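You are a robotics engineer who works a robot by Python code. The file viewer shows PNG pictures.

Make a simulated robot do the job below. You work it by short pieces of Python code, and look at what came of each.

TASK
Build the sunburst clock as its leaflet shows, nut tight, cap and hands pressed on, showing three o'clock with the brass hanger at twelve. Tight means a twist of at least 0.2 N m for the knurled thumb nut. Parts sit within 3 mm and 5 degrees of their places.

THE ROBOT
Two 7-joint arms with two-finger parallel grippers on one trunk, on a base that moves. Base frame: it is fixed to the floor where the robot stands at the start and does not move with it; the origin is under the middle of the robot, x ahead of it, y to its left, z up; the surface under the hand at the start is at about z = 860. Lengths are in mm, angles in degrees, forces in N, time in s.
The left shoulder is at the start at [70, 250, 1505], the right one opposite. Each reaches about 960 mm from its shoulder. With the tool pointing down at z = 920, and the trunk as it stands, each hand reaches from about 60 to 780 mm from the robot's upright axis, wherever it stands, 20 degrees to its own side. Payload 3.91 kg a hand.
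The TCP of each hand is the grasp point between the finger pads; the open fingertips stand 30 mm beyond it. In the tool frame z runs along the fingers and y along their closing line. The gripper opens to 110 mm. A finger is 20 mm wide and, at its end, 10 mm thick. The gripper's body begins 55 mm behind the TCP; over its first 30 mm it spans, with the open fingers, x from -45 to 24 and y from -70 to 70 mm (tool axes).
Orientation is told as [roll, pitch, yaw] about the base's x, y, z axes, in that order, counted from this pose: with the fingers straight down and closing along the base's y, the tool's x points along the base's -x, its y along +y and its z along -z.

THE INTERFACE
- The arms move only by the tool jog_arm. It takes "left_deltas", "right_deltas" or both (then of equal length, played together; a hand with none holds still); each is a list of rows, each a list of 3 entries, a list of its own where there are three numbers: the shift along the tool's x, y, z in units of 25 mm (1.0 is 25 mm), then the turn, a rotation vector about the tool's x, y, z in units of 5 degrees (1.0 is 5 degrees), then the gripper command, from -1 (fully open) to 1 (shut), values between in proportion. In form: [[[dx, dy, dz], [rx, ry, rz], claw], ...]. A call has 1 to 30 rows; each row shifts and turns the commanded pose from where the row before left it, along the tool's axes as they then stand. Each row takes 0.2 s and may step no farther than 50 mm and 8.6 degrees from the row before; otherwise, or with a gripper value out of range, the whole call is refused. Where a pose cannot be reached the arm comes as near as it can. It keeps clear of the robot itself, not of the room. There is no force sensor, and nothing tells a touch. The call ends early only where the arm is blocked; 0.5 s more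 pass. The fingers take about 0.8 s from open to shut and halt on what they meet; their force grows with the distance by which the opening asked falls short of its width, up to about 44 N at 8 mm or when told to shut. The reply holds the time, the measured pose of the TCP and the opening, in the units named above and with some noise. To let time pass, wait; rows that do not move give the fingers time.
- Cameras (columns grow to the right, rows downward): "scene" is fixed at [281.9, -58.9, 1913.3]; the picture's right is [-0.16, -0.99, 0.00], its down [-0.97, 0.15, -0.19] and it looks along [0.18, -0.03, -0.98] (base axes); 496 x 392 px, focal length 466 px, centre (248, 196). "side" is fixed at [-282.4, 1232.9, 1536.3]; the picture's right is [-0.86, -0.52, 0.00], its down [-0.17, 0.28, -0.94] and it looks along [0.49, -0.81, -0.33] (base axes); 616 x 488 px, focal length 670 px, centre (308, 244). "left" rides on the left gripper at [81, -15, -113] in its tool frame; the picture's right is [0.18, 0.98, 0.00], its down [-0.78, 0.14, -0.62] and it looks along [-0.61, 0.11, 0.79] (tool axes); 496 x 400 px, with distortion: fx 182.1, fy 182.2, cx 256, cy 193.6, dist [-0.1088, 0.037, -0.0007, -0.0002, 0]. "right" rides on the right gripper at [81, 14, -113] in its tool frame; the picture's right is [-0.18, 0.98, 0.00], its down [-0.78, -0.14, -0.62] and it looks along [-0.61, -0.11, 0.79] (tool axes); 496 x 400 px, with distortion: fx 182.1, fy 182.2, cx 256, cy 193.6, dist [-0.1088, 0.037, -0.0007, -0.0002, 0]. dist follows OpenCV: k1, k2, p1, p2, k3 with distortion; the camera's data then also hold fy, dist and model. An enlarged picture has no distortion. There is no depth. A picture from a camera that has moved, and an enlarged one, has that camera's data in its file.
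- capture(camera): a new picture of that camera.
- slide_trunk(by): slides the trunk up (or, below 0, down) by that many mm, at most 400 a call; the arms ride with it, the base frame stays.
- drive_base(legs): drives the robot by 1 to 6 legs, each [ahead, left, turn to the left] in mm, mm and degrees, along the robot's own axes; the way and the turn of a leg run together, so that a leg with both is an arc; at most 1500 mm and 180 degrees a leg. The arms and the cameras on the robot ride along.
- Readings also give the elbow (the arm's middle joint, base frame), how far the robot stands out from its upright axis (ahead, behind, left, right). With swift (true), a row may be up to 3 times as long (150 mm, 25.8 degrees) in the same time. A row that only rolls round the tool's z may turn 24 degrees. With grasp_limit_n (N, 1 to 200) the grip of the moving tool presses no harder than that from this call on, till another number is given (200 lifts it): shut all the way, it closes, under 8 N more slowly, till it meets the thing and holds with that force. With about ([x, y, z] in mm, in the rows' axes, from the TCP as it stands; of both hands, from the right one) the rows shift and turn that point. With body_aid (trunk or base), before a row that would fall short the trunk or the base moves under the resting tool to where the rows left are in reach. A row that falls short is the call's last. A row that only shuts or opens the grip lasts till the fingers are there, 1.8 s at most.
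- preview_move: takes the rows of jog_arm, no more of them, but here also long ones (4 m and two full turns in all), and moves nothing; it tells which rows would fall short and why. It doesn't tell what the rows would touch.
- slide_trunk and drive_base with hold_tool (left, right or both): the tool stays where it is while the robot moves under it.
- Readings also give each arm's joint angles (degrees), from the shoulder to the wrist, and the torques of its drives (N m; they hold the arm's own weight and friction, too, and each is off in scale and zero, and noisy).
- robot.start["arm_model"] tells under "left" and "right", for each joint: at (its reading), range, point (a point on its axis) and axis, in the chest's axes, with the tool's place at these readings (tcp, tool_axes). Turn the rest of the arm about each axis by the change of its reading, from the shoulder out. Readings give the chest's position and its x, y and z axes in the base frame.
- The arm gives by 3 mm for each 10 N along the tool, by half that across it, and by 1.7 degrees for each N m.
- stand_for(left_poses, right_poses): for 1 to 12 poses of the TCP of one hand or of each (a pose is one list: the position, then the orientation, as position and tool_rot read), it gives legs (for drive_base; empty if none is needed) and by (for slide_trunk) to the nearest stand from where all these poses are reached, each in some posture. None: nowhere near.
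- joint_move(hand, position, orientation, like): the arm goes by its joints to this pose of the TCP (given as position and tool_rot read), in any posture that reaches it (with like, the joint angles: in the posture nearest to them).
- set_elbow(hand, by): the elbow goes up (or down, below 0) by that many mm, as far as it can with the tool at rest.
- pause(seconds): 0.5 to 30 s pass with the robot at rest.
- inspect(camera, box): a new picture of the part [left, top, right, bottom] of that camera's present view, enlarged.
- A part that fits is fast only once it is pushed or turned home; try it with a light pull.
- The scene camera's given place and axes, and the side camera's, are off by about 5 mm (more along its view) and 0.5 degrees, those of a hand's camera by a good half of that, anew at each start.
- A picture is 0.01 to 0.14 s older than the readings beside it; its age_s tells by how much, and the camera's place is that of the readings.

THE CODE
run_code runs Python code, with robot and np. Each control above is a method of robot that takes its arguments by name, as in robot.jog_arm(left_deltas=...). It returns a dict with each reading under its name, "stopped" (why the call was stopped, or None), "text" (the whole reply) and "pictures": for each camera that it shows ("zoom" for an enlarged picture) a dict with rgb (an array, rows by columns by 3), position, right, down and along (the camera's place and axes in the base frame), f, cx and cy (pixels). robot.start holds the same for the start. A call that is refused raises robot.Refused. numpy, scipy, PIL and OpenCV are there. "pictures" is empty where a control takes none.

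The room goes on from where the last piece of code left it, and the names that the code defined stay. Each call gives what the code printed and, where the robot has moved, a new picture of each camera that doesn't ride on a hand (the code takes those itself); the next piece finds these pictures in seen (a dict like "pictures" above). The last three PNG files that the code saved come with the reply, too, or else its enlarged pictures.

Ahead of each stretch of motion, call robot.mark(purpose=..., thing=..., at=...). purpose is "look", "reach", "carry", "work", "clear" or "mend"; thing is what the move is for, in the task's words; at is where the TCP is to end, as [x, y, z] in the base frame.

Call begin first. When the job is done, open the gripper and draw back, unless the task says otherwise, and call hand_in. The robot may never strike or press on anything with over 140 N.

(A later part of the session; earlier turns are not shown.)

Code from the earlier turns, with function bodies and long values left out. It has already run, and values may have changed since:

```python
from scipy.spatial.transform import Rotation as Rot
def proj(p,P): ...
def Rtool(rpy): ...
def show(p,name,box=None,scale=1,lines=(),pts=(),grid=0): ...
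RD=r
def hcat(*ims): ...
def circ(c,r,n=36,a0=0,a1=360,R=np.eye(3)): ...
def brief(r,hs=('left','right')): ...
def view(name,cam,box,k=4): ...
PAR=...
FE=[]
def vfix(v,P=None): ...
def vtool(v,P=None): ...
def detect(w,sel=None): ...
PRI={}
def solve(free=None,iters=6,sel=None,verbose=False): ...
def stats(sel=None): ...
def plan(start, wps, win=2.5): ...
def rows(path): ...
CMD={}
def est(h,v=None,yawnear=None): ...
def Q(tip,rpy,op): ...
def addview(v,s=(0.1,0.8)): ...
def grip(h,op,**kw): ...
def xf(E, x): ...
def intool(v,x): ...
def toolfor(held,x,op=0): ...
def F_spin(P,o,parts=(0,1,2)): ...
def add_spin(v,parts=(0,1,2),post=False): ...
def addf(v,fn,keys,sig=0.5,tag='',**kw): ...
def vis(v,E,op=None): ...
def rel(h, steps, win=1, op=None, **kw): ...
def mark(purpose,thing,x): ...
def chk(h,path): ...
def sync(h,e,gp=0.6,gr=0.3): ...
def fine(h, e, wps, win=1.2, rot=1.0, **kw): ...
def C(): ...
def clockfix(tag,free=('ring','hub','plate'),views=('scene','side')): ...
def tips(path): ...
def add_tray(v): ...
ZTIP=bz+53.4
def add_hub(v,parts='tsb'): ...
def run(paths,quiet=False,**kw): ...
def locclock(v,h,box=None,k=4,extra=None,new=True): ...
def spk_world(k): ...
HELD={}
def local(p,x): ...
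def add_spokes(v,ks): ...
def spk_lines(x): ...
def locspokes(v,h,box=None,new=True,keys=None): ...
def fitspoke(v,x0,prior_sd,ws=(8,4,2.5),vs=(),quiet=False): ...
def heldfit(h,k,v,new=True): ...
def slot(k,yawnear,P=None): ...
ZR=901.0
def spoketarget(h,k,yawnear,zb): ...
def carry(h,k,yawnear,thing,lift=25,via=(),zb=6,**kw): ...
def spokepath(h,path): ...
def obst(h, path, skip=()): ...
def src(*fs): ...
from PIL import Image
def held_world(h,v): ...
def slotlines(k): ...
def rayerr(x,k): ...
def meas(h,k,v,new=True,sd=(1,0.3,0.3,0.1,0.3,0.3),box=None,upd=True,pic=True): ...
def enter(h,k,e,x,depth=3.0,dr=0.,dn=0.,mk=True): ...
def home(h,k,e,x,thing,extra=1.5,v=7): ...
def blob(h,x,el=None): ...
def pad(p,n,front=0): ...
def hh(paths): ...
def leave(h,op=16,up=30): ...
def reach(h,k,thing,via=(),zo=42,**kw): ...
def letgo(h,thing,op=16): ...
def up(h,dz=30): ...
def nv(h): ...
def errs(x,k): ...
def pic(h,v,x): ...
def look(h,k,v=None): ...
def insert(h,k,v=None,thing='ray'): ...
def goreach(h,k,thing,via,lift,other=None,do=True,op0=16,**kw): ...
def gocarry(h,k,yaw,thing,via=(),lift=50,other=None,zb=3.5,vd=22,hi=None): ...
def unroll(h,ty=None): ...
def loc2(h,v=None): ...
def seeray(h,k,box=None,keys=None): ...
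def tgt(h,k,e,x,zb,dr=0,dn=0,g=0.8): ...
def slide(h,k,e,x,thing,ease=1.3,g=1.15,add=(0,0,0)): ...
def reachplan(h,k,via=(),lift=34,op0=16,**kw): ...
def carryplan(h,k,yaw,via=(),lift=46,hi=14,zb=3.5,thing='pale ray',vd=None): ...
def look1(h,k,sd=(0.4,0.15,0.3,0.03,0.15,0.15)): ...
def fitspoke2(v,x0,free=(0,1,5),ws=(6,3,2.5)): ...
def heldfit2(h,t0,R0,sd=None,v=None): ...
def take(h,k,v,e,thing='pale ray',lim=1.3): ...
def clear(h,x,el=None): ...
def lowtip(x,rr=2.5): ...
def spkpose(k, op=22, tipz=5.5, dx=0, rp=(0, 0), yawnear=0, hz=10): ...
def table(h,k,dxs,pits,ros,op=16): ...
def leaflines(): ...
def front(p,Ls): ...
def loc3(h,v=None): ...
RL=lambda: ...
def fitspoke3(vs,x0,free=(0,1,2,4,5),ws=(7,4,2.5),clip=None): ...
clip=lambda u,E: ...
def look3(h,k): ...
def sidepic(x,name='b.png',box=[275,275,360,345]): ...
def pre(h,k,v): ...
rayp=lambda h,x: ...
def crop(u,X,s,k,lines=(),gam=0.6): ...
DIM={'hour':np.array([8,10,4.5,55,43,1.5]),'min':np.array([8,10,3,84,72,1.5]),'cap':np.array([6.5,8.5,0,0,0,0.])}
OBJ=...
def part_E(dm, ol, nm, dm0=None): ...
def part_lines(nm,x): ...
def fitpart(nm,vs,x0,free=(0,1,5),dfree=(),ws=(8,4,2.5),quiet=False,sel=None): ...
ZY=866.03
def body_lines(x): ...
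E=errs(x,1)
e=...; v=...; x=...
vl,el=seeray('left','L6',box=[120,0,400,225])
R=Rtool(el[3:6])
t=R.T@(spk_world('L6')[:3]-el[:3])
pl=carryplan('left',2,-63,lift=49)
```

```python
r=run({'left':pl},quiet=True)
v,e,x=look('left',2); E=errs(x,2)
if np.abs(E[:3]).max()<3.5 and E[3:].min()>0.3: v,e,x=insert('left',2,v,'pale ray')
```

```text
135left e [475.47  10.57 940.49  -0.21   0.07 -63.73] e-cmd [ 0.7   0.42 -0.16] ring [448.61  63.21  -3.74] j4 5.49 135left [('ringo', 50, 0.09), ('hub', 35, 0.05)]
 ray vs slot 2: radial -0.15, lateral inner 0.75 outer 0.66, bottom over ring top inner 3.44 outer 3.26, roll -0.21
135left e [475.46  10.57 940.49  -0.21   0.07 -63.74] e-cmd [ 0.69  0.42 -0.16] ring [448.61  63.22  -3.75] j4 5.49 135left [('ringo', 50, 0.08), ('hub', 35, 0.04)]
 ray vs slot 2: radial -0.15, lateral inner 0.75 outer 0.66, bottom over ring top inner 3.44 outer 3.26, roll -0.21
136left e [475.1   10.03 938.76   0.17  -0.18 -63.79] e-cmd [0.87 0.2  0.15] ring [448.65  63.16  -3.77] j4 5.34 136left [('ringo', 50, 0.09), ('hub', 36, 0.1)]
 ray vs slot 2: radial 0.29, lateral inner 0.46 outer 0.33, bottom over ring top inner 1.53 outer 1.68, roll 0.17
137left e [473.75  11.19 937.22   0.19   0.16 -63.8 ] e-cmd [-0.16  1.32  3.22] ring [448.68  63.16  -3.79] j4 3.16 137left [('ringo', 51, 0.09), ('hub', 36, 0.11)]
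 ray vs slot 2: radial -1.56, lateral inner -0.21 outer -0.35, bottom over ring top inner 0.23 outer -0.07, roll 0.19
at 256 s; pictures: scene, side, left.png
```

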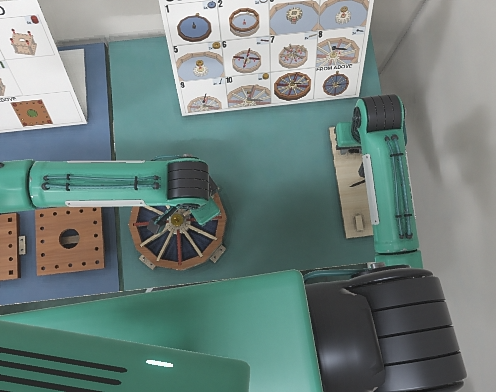

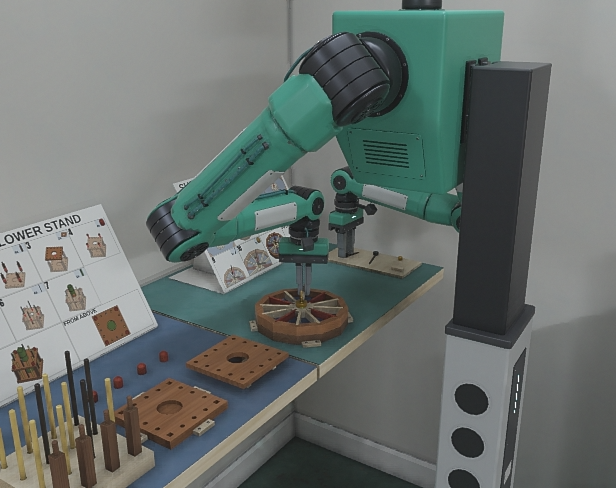

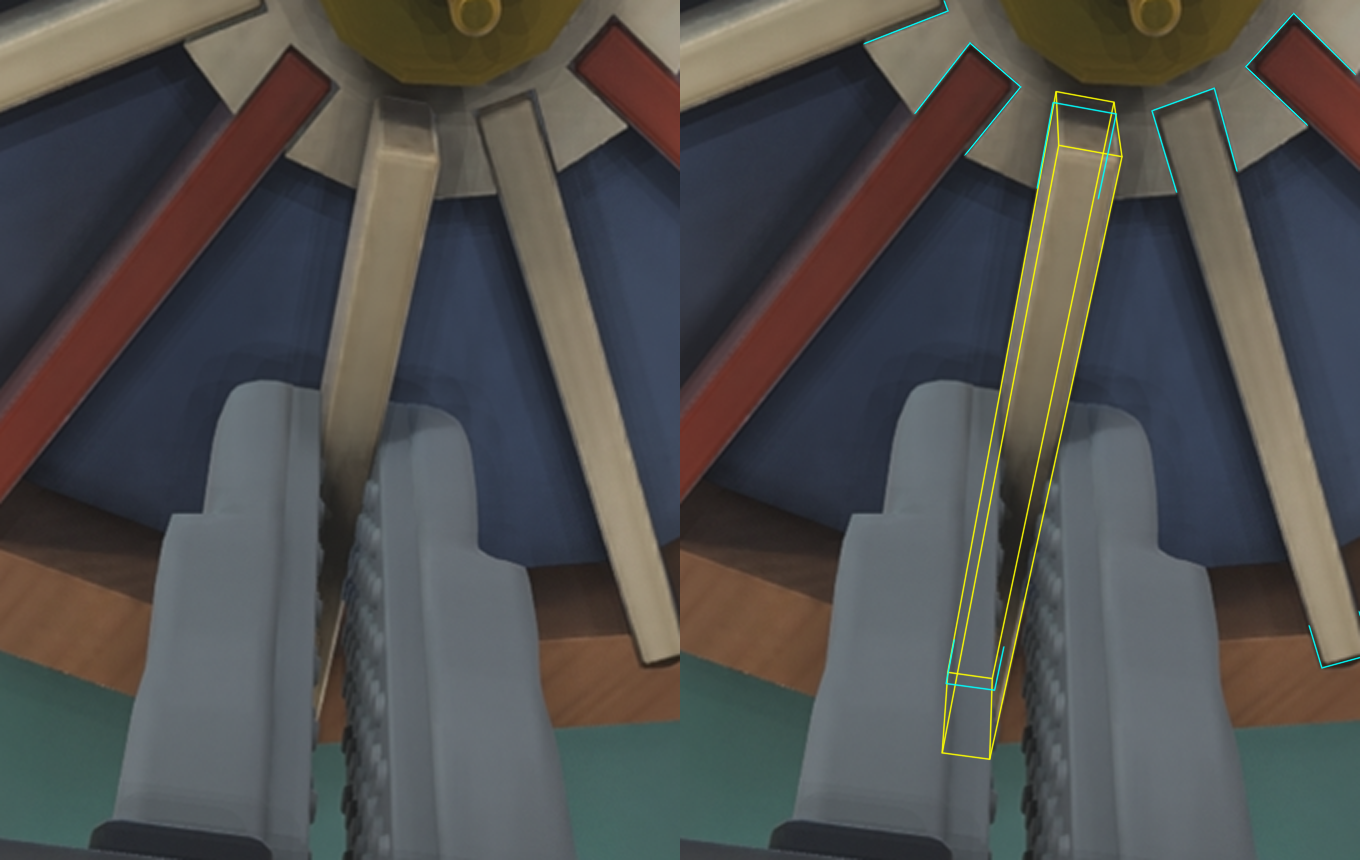

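```python
h,k='left',2; c,y,u_=slot(k,-63); mark('mend','pale ray',CMD[h][:3]+[0,0,3.5])
rel(h,[([*(0.9*u_),3.8],3)],win=0.3,quiet=True); v,e,x=look(h,k); E=errs(x,k)
mark('carry','pale ray',CMD[h][:3]-[0,0,16])
fine(h,e,[(tgt(h,k,e,x,max(x[2]-8,ZR+0.5)),1,None,0.9),(tgt(h,k,e,x,ZR-2.5),2)],win=0.3,quiet=True); v,e,x=look(h,k); E=errs(x,k)
if E[3:].max()<-1.6: home(h,k,e,x,'pale ray'); v,e,x=look(h,k)
```

```text
138left e [475.18  10.47 936.69   0.15  -0.2  -63.82] e-cmd [ 0.87  1.4  -1.1 ] ring [448.71  63.18  -3.78] j4 4.68 138left [('ringo', 50, 0.07), ('hub', 36, 0.09)]
 ray vs slot 2: radial -0.05, lateral inner 0.74 outer 0.52, bottom over ring top inner -0.54 outer -0.37, roll 0.15
139left e [474.59  10.31 935.72   0.09  -0.08 -63.37] e-cmd [ 0.64  1.54 -0.03] ring [448.78  63.07  -3.75] j4 4.96 139left [('ringo', 48, 0.09), ('hub', 36, 0.08)]
 ray vs slot 2: radial -0.31, lateral inner -0.21 outer 0.11, bottom over ring top inner -1.44 outer -1.42, roll 0.09
at 258 s; pictures: scene, side, left.png
```

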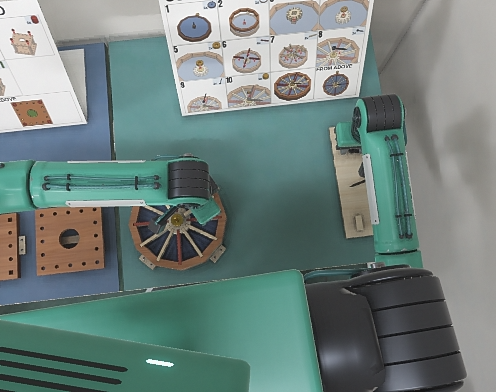

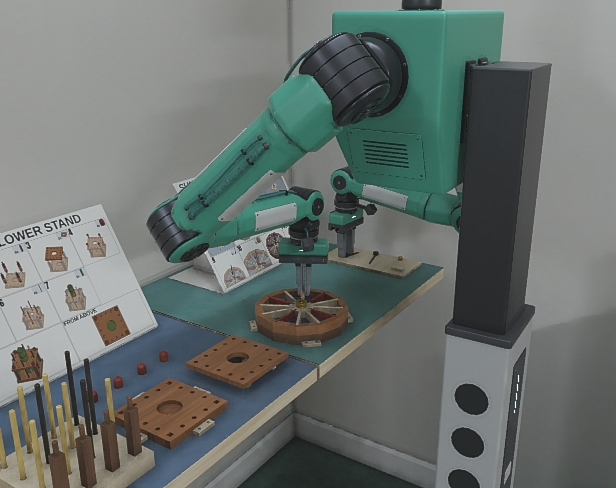

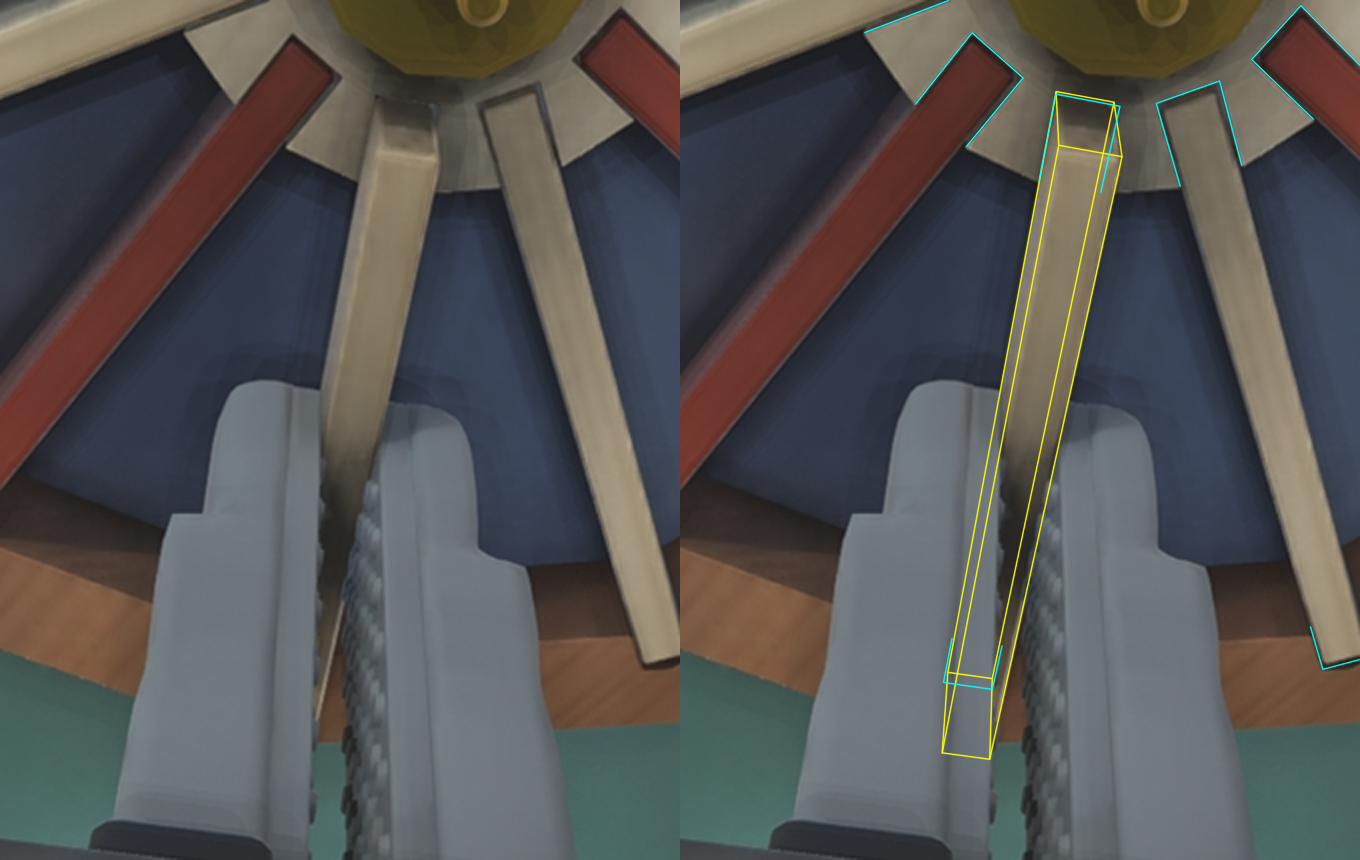

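```python
home(h,k,e,x,'pale ray',v=6); v,e,x=look(h,k)
def loch(v=None,nm='hour',box=[110,0,400,225],others=()):
    new=v is None; v=v or nv('right')
    if new: view(v,'right',box,5)
    FE[:]=[f for f in FE if f['v']!=v]; PAR.pop('d'+v,None); addview(v); PRI['d'+v]=(PRI['d'+v][0],np.repeat([0.12,1.2],3)); add_tray(v)
    for n_ in (nm,)+tuple(others):
        E=part_E(DIM[n_],local(vfix(v),OBJ[n_]),n_); Ew=xf(E,OBJ[n_]); Ew=Ew[vis(v,Ew)]
        if len(Ew): addf(v,lambda P,Ew=Ew:Ew,[],tag=n_)
    for w in(14,7,4,2.5): detect(w,lambda f:f['v']==v); solve(['d'+v],4)
    e=est('right',v); print(v,'e',e,'sd',solve.sd['d'+v],'e-cmd',(e-CMD['right'])[:6]); stats(lambda f:f['v']==v)
    print(' in tool',intool(v,OBJ[nm])[0],'tips over tray',tips([e])[0][2]-ZY)
    Image.fromarray(hcat(crop(v,OBJ[nm][:3],300,1.3),crop(v,OBJ[nm][:3],300,1.3,sum([part_lines(n_,OBJ[n_]) for n_ in (nm,)+tuple(others)],[])))).save('right.png'); return v,e
vr,er=loch(others=('min',))
```

```text
t 259.5 stopped None chest [147.6, 54.8, 1433.9] out [455.0, 290.0, 383.0, 462.0]
  left [473.1, 9.8, 921.1] [0.3, -0.3, -63.4] op 4.5 q [46.3, 13.1, -98.3, 104.1, 43.5, -84.8, 33.2] el [496.0, 374.7, 1155.8] tq [11.27, -2.19, 3.7, 3.13, 0.23, 0.33, 0.05]
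140left e [474.55  10.27 921.7    0.19  -0.3  -63.38] e-cmd [0.59 1.5  1.97] ring [448.84  63.07  -3.76] j4 3.13 140left [('ringo', 45, 0.09), ('hub', 36, 0.11)]
 ray vs slot 2: radial -0.17, lateral inner -0.19 outer 0.06, bottom over ring top inner -15.61 outer -15.30, roll 0.19
141right e [ 553.19 -347.65  903.42   -0.05    0.25   -5.11   32.  ] sd [0.04 0.04 0.01 0.03 0.03 0.04] e-cmd [-1.87  1.65 -1.11 -0.05  0.25 -0.11]
141right [('tray', 41, 0.12), ('hour', 60, 0.56), ('min', 75, 0.27)]
 in tool [-2.17 -1.45 37.38] tips over tray 5.38897026379675
at 260 s; pictures: scene, side, left.png, right.png
```

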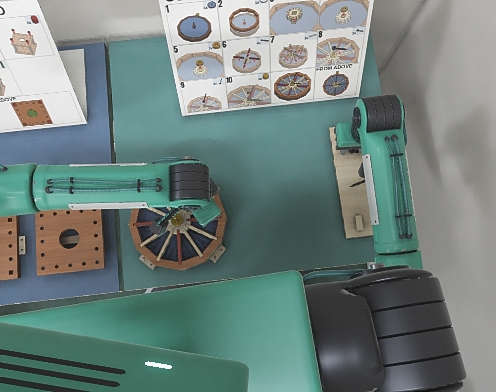

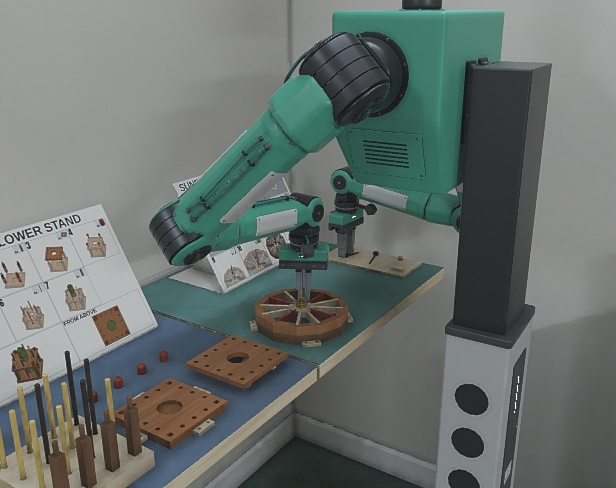

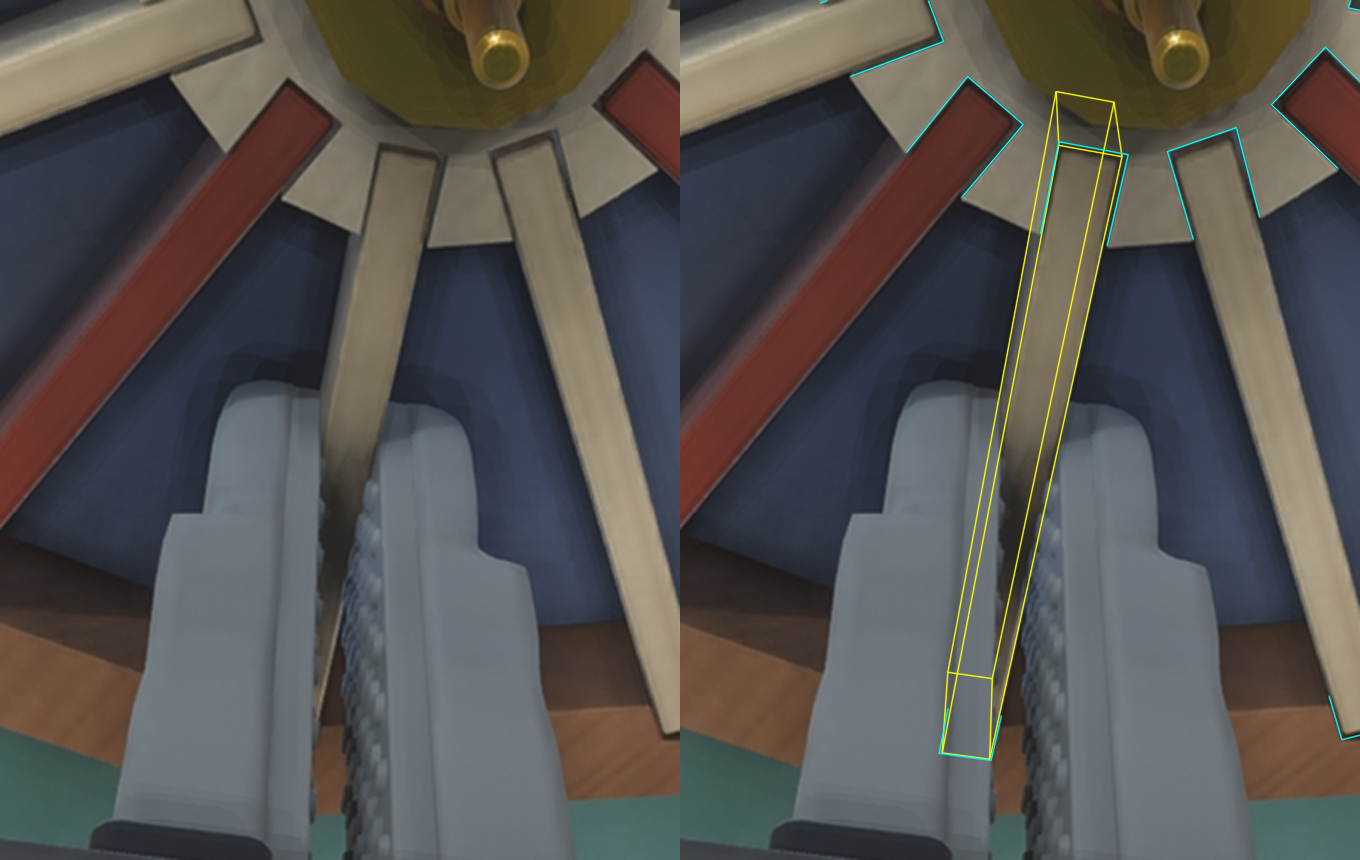

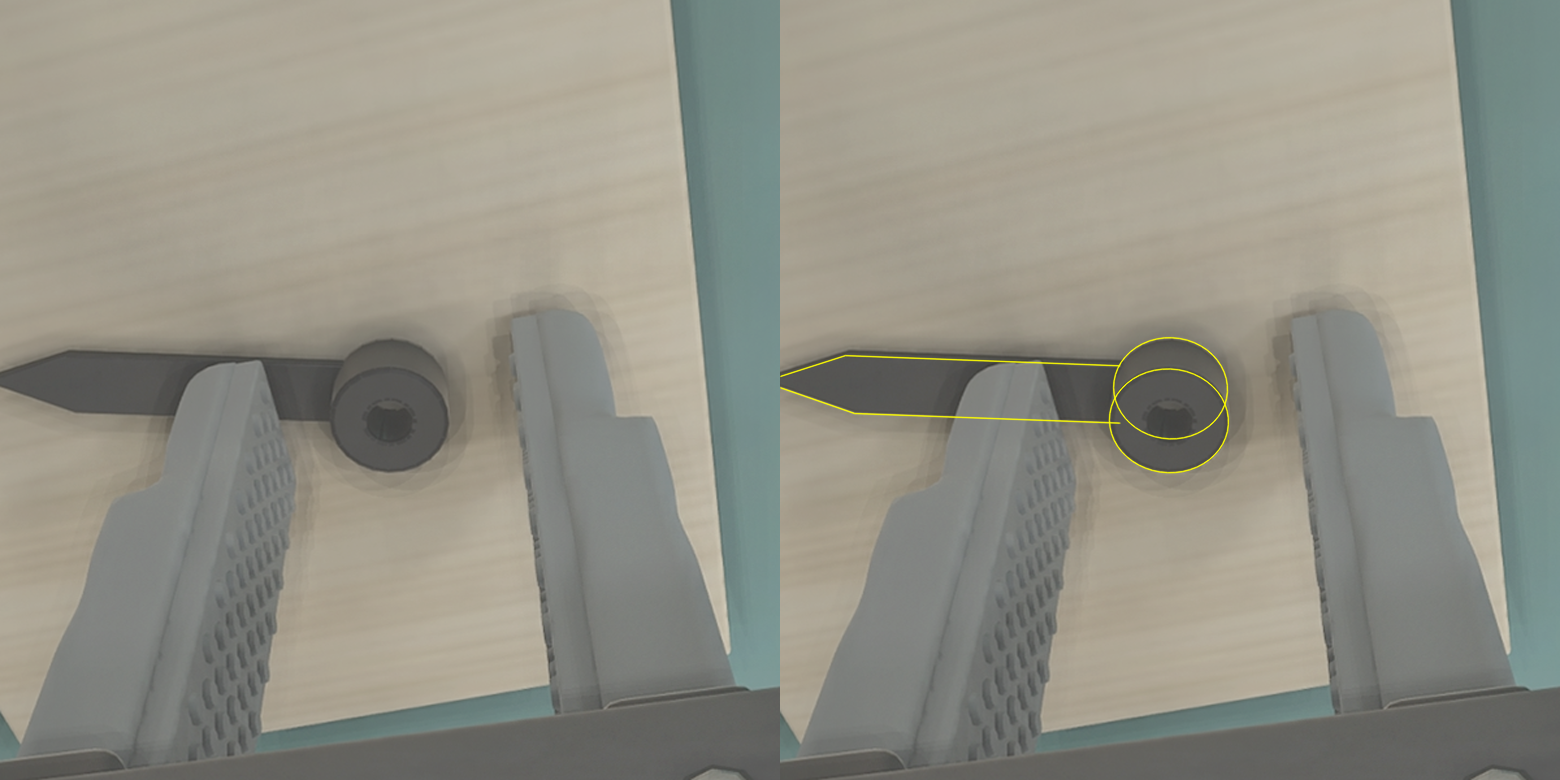

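```python
sync('left',e,0.5,0.3)
s=CMD['left'].copy(); s[6]=15; b=s.copy(); b[2]+=62; PK=np.array([510,270,985,0,0,-10,30.])
pl=plan(s,[(b,20),(PK,42)],2); o=chk('left',pl); obst('left',pl[2:]); print(o[-1].round(0))
letgo('left','pale ray',op=15); mark('clear','pale ray',PK); r=run({'left':pl})
vr,er=loch(others=('min',))
G=Q([*OBJ['hour'][:2],ZY+2.9],[0,0,er[5]],22); mark('reach','hour hand',G)
r=fine('right',er,[(G,3)],win=0.3,quiet=True); brief(r,['right']); vr,er=loch(others=('min',))
```

```text
tracking error [ 0.59  1.5   1.97  0.24 -0.32 -0.01]
left elbow y [377. 377. 378. 382. 402. 436. 470. 504. 535. 565. 591. 608. 614.] 
  end q [ 42.  53. -82. 125.  49. -82.  63.] swivel 80.0 q min [ 42.  13. -98. 104.  44. -91.  33.] max [ 49.  53. -82. 125.  49. -82.  63.]
  clear {'fing': 203, 'body': 193, 'hull': 193, 'flange': 234, 'cam': 286, 'wrist': 246, 'arm': 257} lowest tip 888.7
  over {'ring': 5.1, 'hanger': 30.1, 'nut': 38.6, 'spindle': 12.7}
[  42.   53.  -82.  125.   49.  -82.   63.  385.  614. 1245.   80.]
opened 14.8
13 rows
t 264.2 stopped None chest [147.8, 55.1, 1434.1] out [455.0, 290.0, 629.0, 461.0]
  left [508.4, 267.3, 981.8] [0.1, 0.3, -10.3] op 29.8 q [41.3, 52.9, -82.0, 124.7, 48.4, -81.3, 62.8] el [385.7, 612.7, 1241.1] tq [10.59, 6.27, 4.73, 4.82, -0.1, -0.12, 0.15]
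142right e [ 553.58 -347.04  903.55   -0.09    0.27   -5.11   32.  ] sd [0.04 0.04 0.01 0.03 0.03 0.04] e-cmd [-1.48  2.27 -0.98 -0.09  0.27 -0.11]
142right [('tray', 41, 0.11), ('hour', 59, 0.56), ('min', 74, 0.31)]
 in tool [-1.85 -2.07 37.52] tips over tray 5.522643790395705
t 264.9 stopped None chest [147.8, 55.1, 1434.1] out [456.0, 290.0, 629.0, 463.0]
  right [554.6, -351.6, 901.1] [-0.1, -0.1, -5.0] op 21.5 q [-7.8, 19.6, 7.2, 104.3, 20.4, -97.7, 3.1] el [184.7, -329.8, 1059.2] tq [3.75, 6.31, 4.08, 5.55, 0.08, 0.09, 0.04]
143right e [ 554.72 -349.27  901.06   -0.12   -0.17   -5.07   22.  ] sd [0.04 0.03 0.01 0.02 0.04 0.04] e-cmd [-1.81  2.31 -0.85 -0.21  0.09 -0.07]
143right [('tray', 48, 0.14), ('hour', 51, 0.64), ('min', 75, 0.31)]
 in tool [-0.23  0.06 35.03] tips over tray 3.025947565096203
at 265 s; pictures: scene, side, right.png
```

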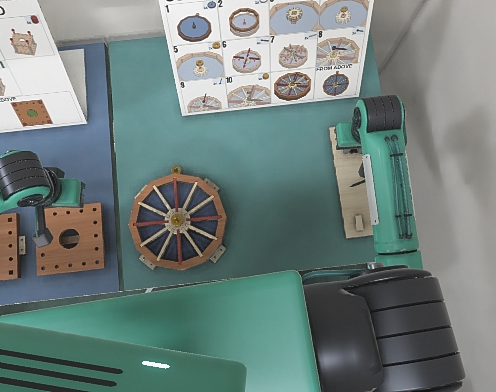

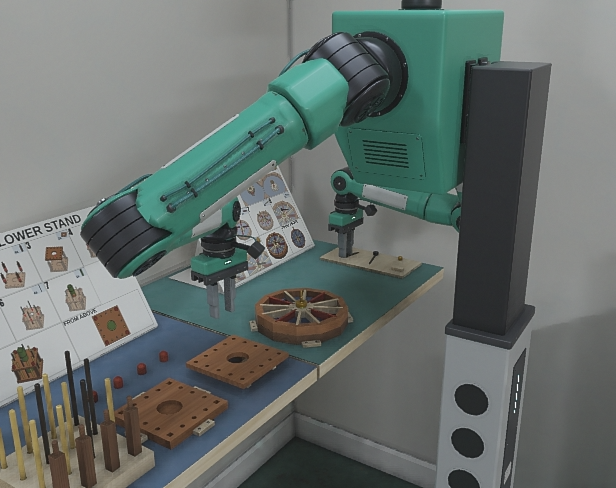

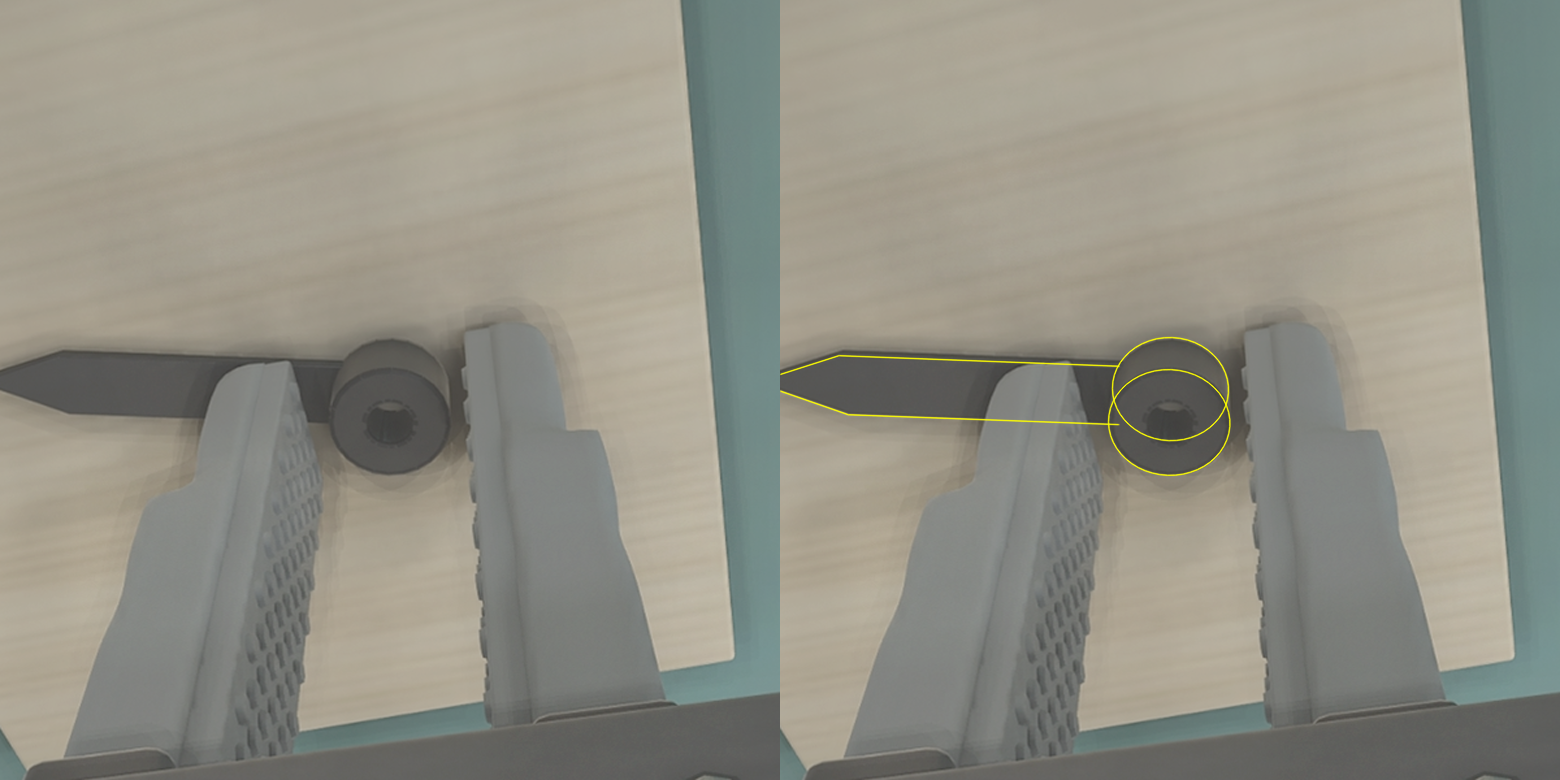

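```python
r=grip('right',0); brief(r,['right'])
v=nv('right'); view(v,'right',[110,0,400,225],5); addview(v); PRI['d'+v]=(PRI['d'+v][0],np.repeat([0.12,1.2],3)); add_tray(v)
E=part_E(DIM['min'],local(vfix(v),OBJ['min']),'min'); Ew=xf(E,OBJ['min']); Ew=Ew[vis(v,Ew)]; addf(v,lambda P,Ew=Ew:Ew,[],tag='min')
for w in(14,7,4,2.5): detect(w,lambda f:f['v']==v); solve(['d'+v],4)
er=est('right',v); print(er); stats(lambda f:f['v']==v)
xh,_=fitpart('hour',[v],OBJ['hour'],free=(0,1,5),ws=(6,4,2.5)); print(xh,OBJ['hour']); HP=intool(v,xh); print(HP[0]); vh=v
Image.fromarray(hcat(crop(v,xh[:3],330,1.2),crop(v,xh[:3],330,1.2,part_lines('hour',xh)))).save('right.png')
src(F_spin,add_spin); print(PAR['spin'],PAR['plate'])
vs=['58left','82left','95left','129left','135left','62right','140left','132left','99left']
ims=[crop(u,[*C()[:2],925],70,3,[np.array([[*C()[:2],911],[*C()[:2],ZTIP]]),np.vstack([circ([*C()[:2],ZTIP],1.69,24)[:,:3]]),circ([*C()[:2],923.4],2.68,24)[:,:3],circ([*C()[:2],913.1],4.85,24)[:,:3]],gam=0.8) for u in vs[:8]]
Image.fromarray(np.vstack([hcat(*ims[:4]),hcat(*ims[4:])])).save('a.png')
```

```text
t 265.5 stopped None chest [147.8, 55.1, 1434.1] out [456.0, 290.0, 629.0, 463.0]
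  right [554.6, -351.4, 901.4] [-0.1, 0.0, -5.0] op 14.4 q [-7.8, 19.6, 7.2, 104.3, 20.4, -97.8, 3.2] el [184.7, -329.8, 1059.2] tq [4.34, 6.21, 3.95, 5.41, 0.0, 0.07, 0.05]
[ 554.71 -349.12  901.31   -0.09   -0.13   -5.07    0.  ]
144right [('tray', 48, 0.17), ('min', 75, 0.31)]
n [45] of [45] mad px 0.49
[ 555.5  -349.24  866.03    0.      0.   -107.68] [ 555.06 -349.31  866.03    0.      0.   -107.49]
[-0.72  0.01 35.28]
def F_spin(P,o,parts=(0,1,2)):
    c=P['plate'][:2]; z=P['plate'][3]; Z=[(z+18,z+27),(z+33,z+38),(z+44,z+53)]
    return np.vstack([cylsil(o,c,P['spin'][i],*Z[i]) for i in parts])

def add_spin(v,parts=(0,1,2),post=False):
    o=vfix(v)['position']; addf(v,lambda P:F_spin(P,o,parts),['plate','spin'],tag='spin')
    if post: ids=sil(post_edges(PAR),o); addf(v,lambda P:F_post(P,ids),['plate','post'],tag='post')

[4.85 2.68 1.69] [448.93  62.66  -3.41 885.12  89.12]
at 266 s; pictures: scene, side, right.png, a.png
```

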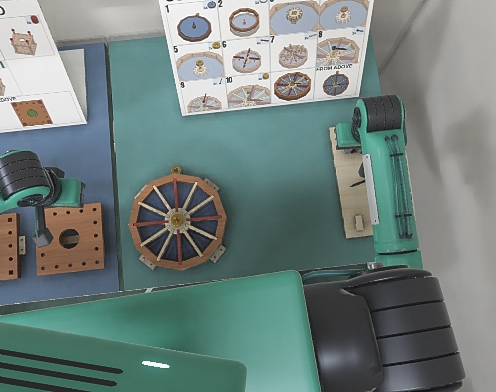

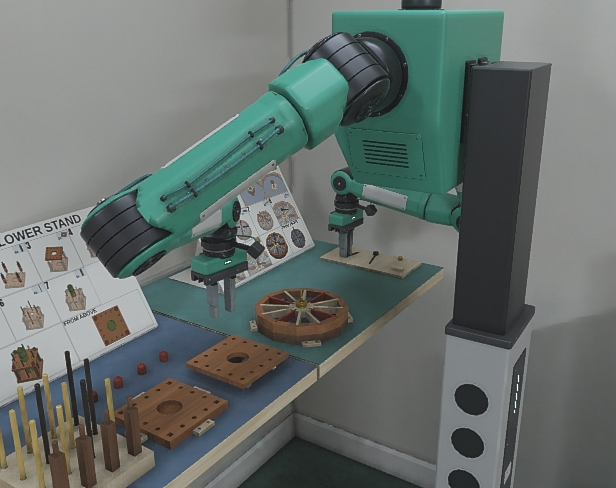

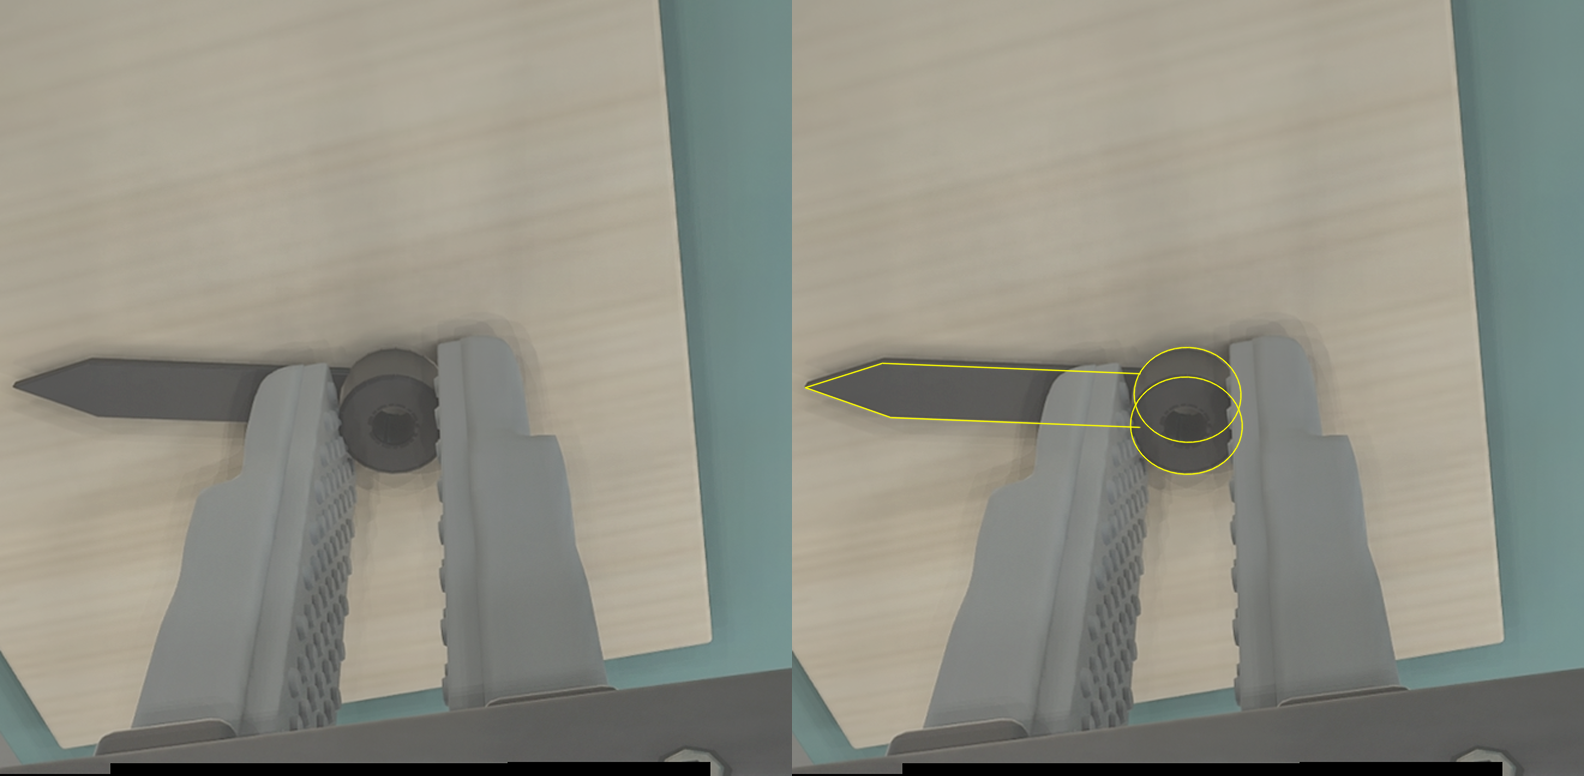

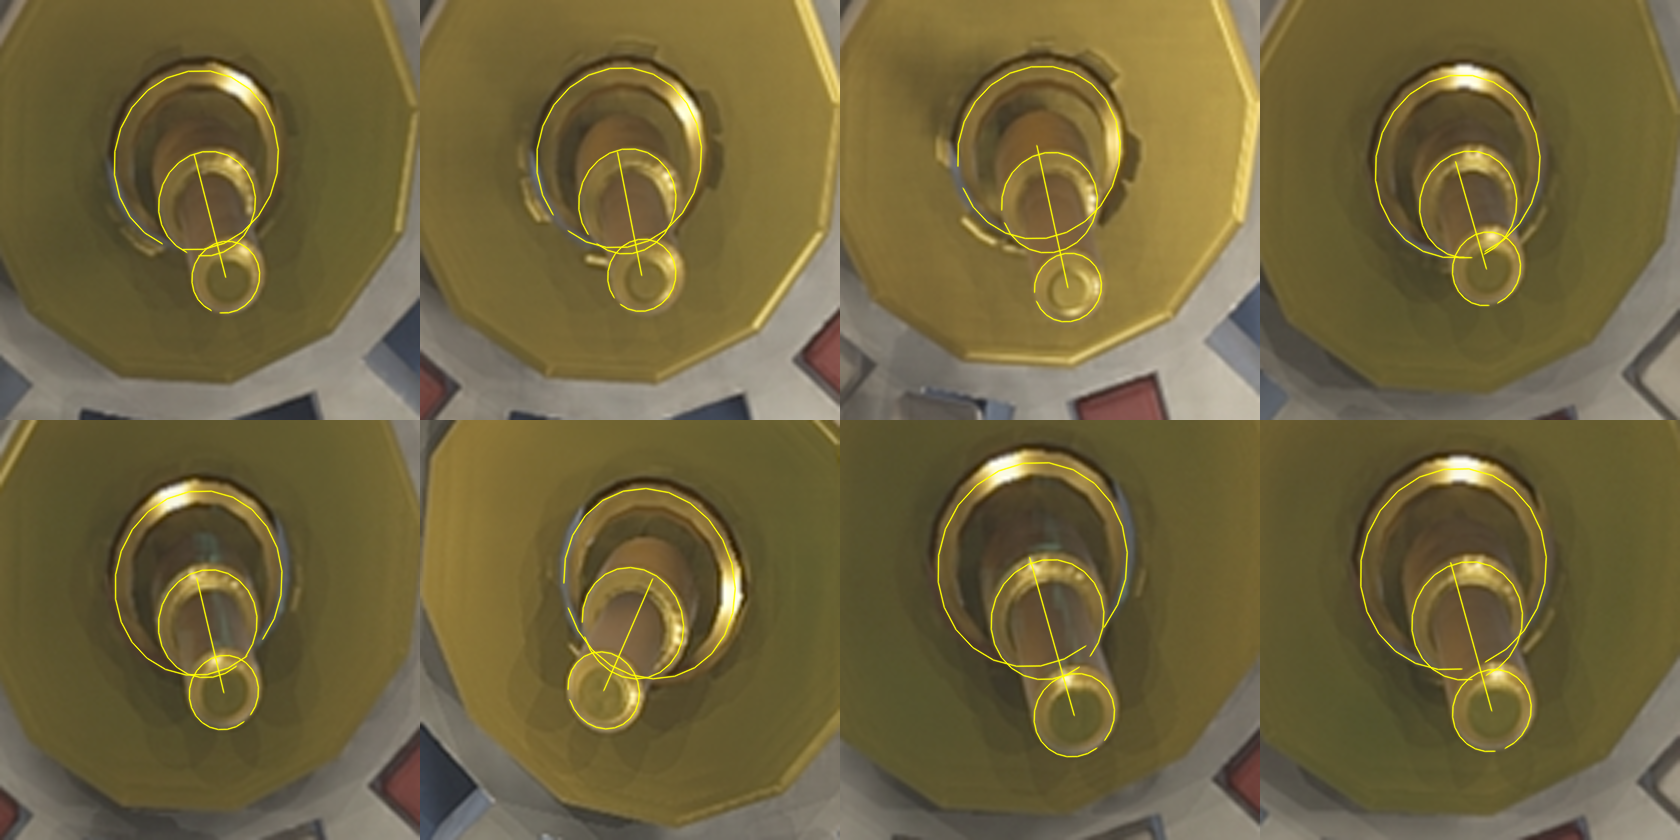

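```python
off_=PAR['plate'][:2]-PAR['hub'][:2]; clockfix('h0'); print('spindle-hub before',off_,'now',PAR['plate'][:2]-PAR['hub'][:2])
Image.fromarray(hcat(show(vfix('h0scene'),None,None,1.2),show(vfix('h0side'),None,None,1.5))).save('b.png')
def parttarget(HP,zb,yawp,near,xy=None):
    t=toolfor(HP,np.array([*(C()[:2] if xy is None else xy),zb,0,0,yawp])); t[5]+=360*round((near-t[5])/360); return t
Y12=(PAR['hub'][3]+PAR['ring'][2])/2; print(Y12)
sync('right',er,0.6,0.3)
TH=parttarget(HP,ZTIP+4,Y12-90,0); ov=TH.copy(); ov[2]+=12; s=CMD['right'].copy(); a=s.copy(); a[2]+=40
pr=plan(s,[(a,18),(ov,42),(TH,7)],2); o=chk('right',pr); hh({'right':pr}); print(pr.round(0))
```

```text
ring [448.99  63.07  -3.7  900.94 105.61  89.86]  sd [0.02 0.02 0.08 0.03 0.   0.  ]
hub [448.67  62.95 901.06  -3.86]  sd [0.03 0.03 0.04 0.08]
plate [448.84  62.81  -3.41 885.12  89.12]  sd [0.05 0.07 0.   0.   0.  ]
spindle-hub before [ 0.27 -0.29] now [ 0.16 -0.15]
-3.7801433826008446
  tracking error [-1.82  2.45 -0.6  -0.18  0.14 -0.07]
right elbow y [-333. -336. -340. -338. -328. -318. -306. -293. -279. -261. -242. -219. -195. -173. -164. -163. -161.] 
  end q [  -7.   -3.  -43.  117.   -7. -114.   31.] swivel 8.0 q min [  -9.   -3.  -44.  105.   -7. -116.    3.] max [ -6.  21.   7. 124.  22. -98.  32.]
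  clear {'fing': 116, 'body': 120, 'hull': 119, 'flange': 142, 'cam': 202, 'wrist': 154, 'arm': 168} lowest tip 869.5
hand to hand [469 469 466 445 410 372 333 294 256 218 180 143 106  77  64  64  64]
[[ 555. -350.  902.    0.   -0.   -5.    0.]
 [ 555. -350.  906.    0.   -0.   -5.    0.]
 [ 555. -350.  918.    0.   -0.   -5.    0.]
 [ 554. -346.  933.    0.   -0.   -5.    0.]
 [ 549. -325.  944.    0.   -0.   -4.    0.]
 [ 539. -289.  949.    0.   -0.   -3.    0.]
 [ 530. -250.  953.    0.   -0.   -2.    0.]
 [ 520. -212.  958.   -0.   -0.   -0.    0.]
 [ 510. -174.  962.   -0.   -0.    1.    0.]
 [ 500. -135.  967.   -0.   -0.    2.    0.]
 [ 490.  -97.  971.   -0.   -0.    3.    0.]
 [ 480.  -58.  976.   -0.   -0.    5.    0.]
 [ 470.  -20.  980.   -0.   -0.    6.    0.]
 [ 460.   18.  985.   -0.   -0.    7.    0.]
 [ 452.   49.  987.   -0.   -0.    8.    0.]
 [ 448.   62.  984.   -0.   -0.    9.    0.]
 [ 448.   63.  979.   -0.   -0.    9.    0.]
 [ 448.   63.  978.   -0.   -0.    9.    0.]]
at 266 s; pictures: b.png
```

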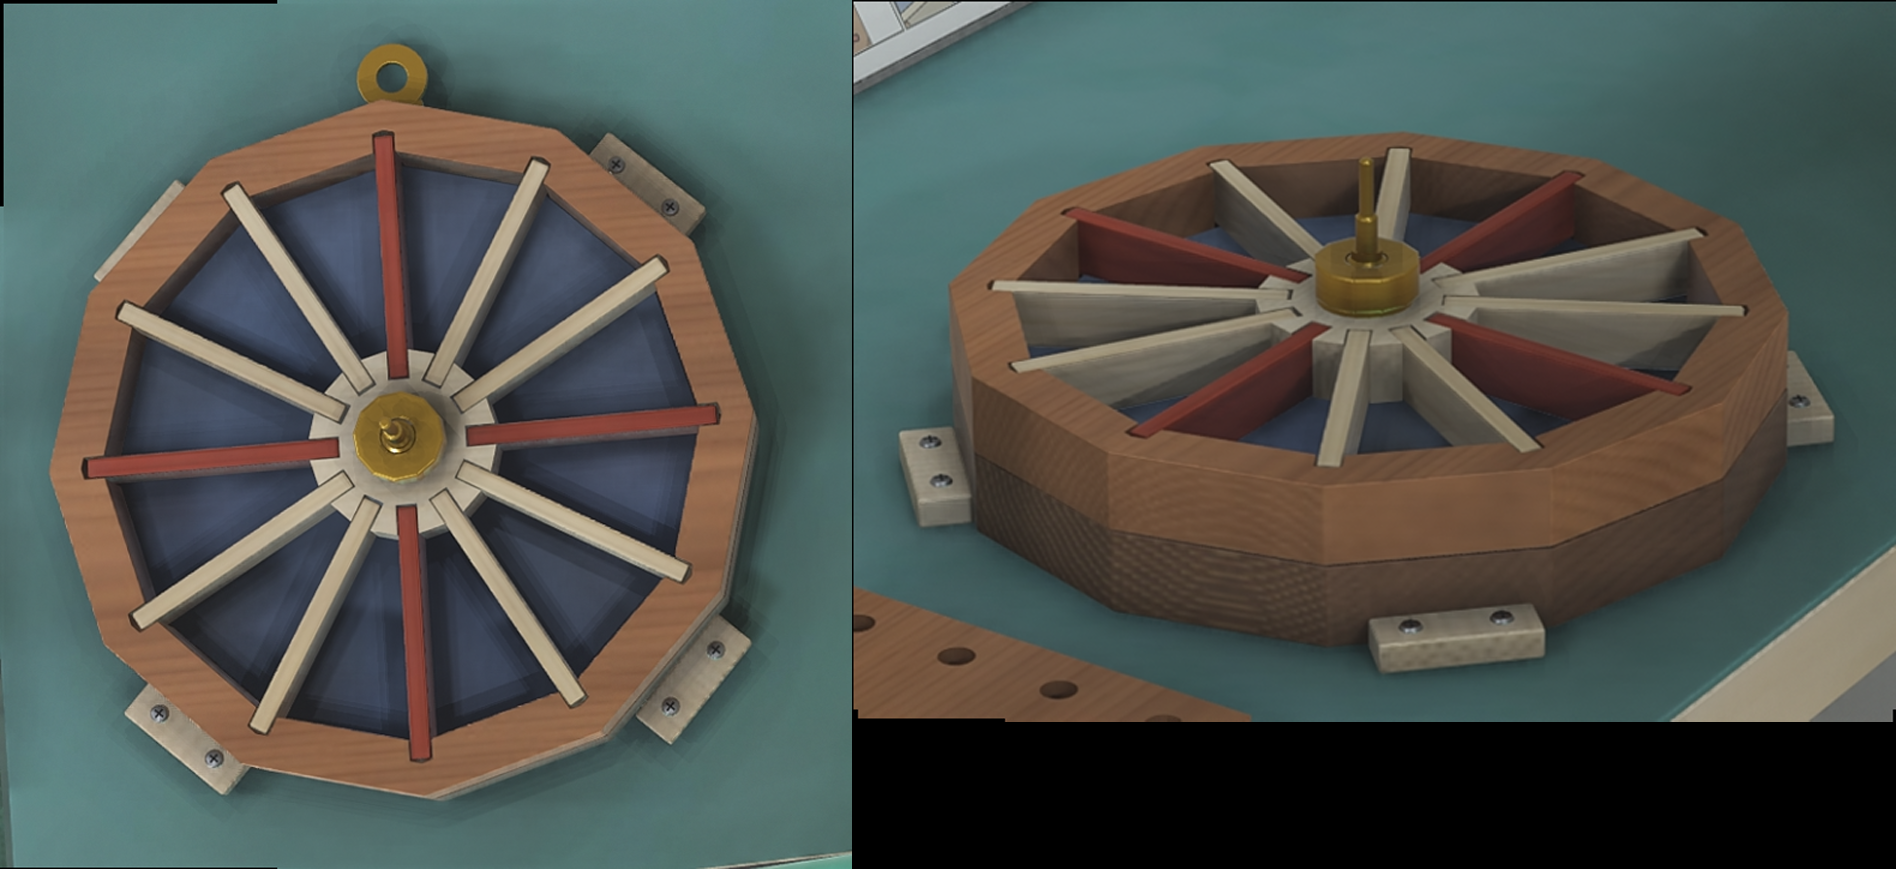

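```python
ov=TH.copy(); ov[2]+=7
pr=plan(s,[(a,18),(ov+[8,-40,0,0,0,-1,0],42),(ov,25),(TH,6)],2); o=chk('right',pr); print(o[-6:,:7].round(1)); print(pr[-6:].round(1))
print(robot.preview_move(right_deltas=rows(pr))['text'])
Image.fromarray(np.zeros((8,8,3),np.uint8)).save('n.png')
```

```text
right elbow y [-333. -336. -340. -337. -328. -317. -306. -293. -278. -261. -241. -218. -196. -177. -166. -162. -160.] 
  end q [  -7.   -3.  -43.  117.   -8. -114.   31.] swivel 9.0 q min [ -10.   -3.  -44.  105.   -8. -115.    3.] max [ -6.  21.   7. 124.  22. -98.  32.]
  clear {'fing': 116, 'body': 120, 'hull': 119, 'flange': 142, 'cam': 202, 'wrist': 154, 'arm': 168} lowest tip 869.5
[[  -6.8    5.1  -35.2  123.     0.1 -114.5   29.2]
 [  -6.3    2.   -39.5  121.4   -2.8 -115.3   30.7]
 [  -6.    -0.6  -42.3  119.6   -5.  -115.4   31.6]
 [  -6.2   -2.1  -43.5  118.1   -6.4 -114.9   31.8]
 [  -6.6   -2.6  -43.5  117.5   -7.1 -114.3   31.5]
 [  -7.    -2.9  -43.2  117.3   -7.6 -114.    30.9]]
[[466.8 -17.5 980.1  -0.1  -0.1   6.4   0. ]
 [457.8  17.4 983.5  -0.1  -0.1   7.6   0. ]
 [451.7  44.7 984.7  -0.1  -0.1   8.4   0. ]
 [448.7  59.2 982.5  -0.1  -0.1   8.7   0. ]
 [448.   62.7 979.2  -0.1  -0.1   8.8   0. ]
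 [448.   62.7 977.8  -0.1  -0.1   8.8   0. ]]
every row is in reach
at 266 s; pictures: scene, side, n.png
```

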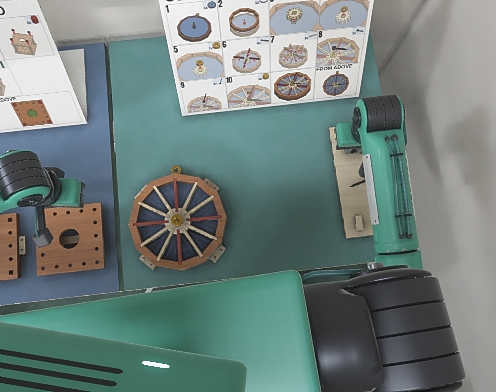

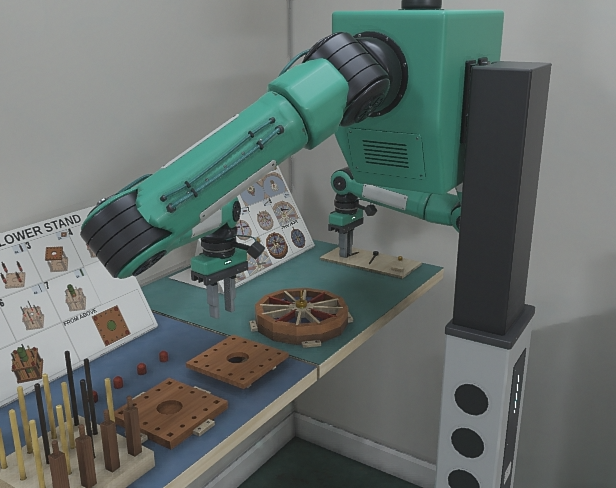

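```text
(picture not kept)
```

```python
mark('carry','hour hand',TH-[0,0,29,0,0,0,0]); r=run({'right':pr})
def locc(v=None,box=[90,0,420,235]):
    new=v is None; v=v or nv('right')
    import io,contextlib
    with contextlib.redirect_stdout(io.StringIO()): locclock(v,'right',box,extra=lambda v:add_hub(v,'t'),new=new)
    e=est('right',v); print(v,'e',e[:6],'sd',solve.sd['d'+v],'e-cmd',(e-CMD['right'])[:3],'tq',RD['right_joint torques'],end=' '); stats(lambda f:f['v']==v); return v,e
def partworld(v,HP):
    c,R=vtool(v); return np.r_[c+R@HP[0],Rot.from_matrix(R@HP[1]).as_euler('xyz',degrees=True)]
def spinlines(): return [(circ([*C()[:2],z],r_,25,0,375)[:,:3],(0,255,255)) for z,r_ in((ZTIP,1.69),(923.4,2.68),(913.1,4.85))]
def rep(x,yawp=None):
    R=Rot.from_euler('xyz',x[3:6],degrees=True).as_matrix(); print('  off axis',x[:2]-C()[:2],'bottom z %.2f'%x[2],'tilt',np.degrees(R[:2,2]),'' if yawp is None else 'yaw err %.2f'%(x[5]-yawp))
v,e=locc(); x=partworld(v,HP); rep(x,Y12-90)
x1,_=fitpart('hour',[v],x,free=(0,1,5),ws=(4,3,2.5)); rep(x1,Y12-90)
show(vfix(v),'a.png',None,0.9,part_lines('hour',x)+spinlines()+slotlines(0))
def sidepart(nm,x,name='b.png'):
    u=nv('side'); view(u,'side',[275,275,335,320],6); p=vfix(u); q=proj(p,[*C()[:2],926])[0]; b=[q[0]-75,q[1]-75,q[0]+90,q[1]+65]
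    Image.fromarray(hcat(show(p,None,b,4.5),show(p,None,b,4.5,part_lines(nm,x)+spinlines()))).save(name); return u
u=sidepart('hour',x)
```

```text
17 rows
t 269.9 stopped None chest [147.5, 57.5, 1433.6] out [413.0, 290.0, 631.0, 313.0]
  right [448.1, 61.0, 976.8] [0.1, -0.1, 8.9] op 14.2 q [-9.9, -5.7, -40.2, 117.5, -11.6, -112.9, 25.8] el [160.6, -144.1, 1040.6] tq [1.68, -9.77, -1.94, 5.35, 0.01, 0.08, 0.04]
145right e [448.33  60.69 976.51   0.15  -0.14   8.93] sd [0.04 0.06 0.05 0.09 0.09 0.04] e-cmd [ 0.29 -2.03 -1.29] tq [1.68, -9.77, -1.94, 5.35, 0.01, 0.08, 0.04] 145right [('ringo', 77, 0.1), ('hub', 24, 0.22)]
  off axis [ 0.27 -1.88] bottom z 941.23 tilt [ 0.02 -0.24] yaw err 0.10
n [40] of [44] mad px 0.47
  off axis [ 0.04 -1.4 ] bottom z 941.23 tilt [ 0.03 -0.24] yaw err 0.63
at 270 s; pictures: scene, side, a.png, b.png
```

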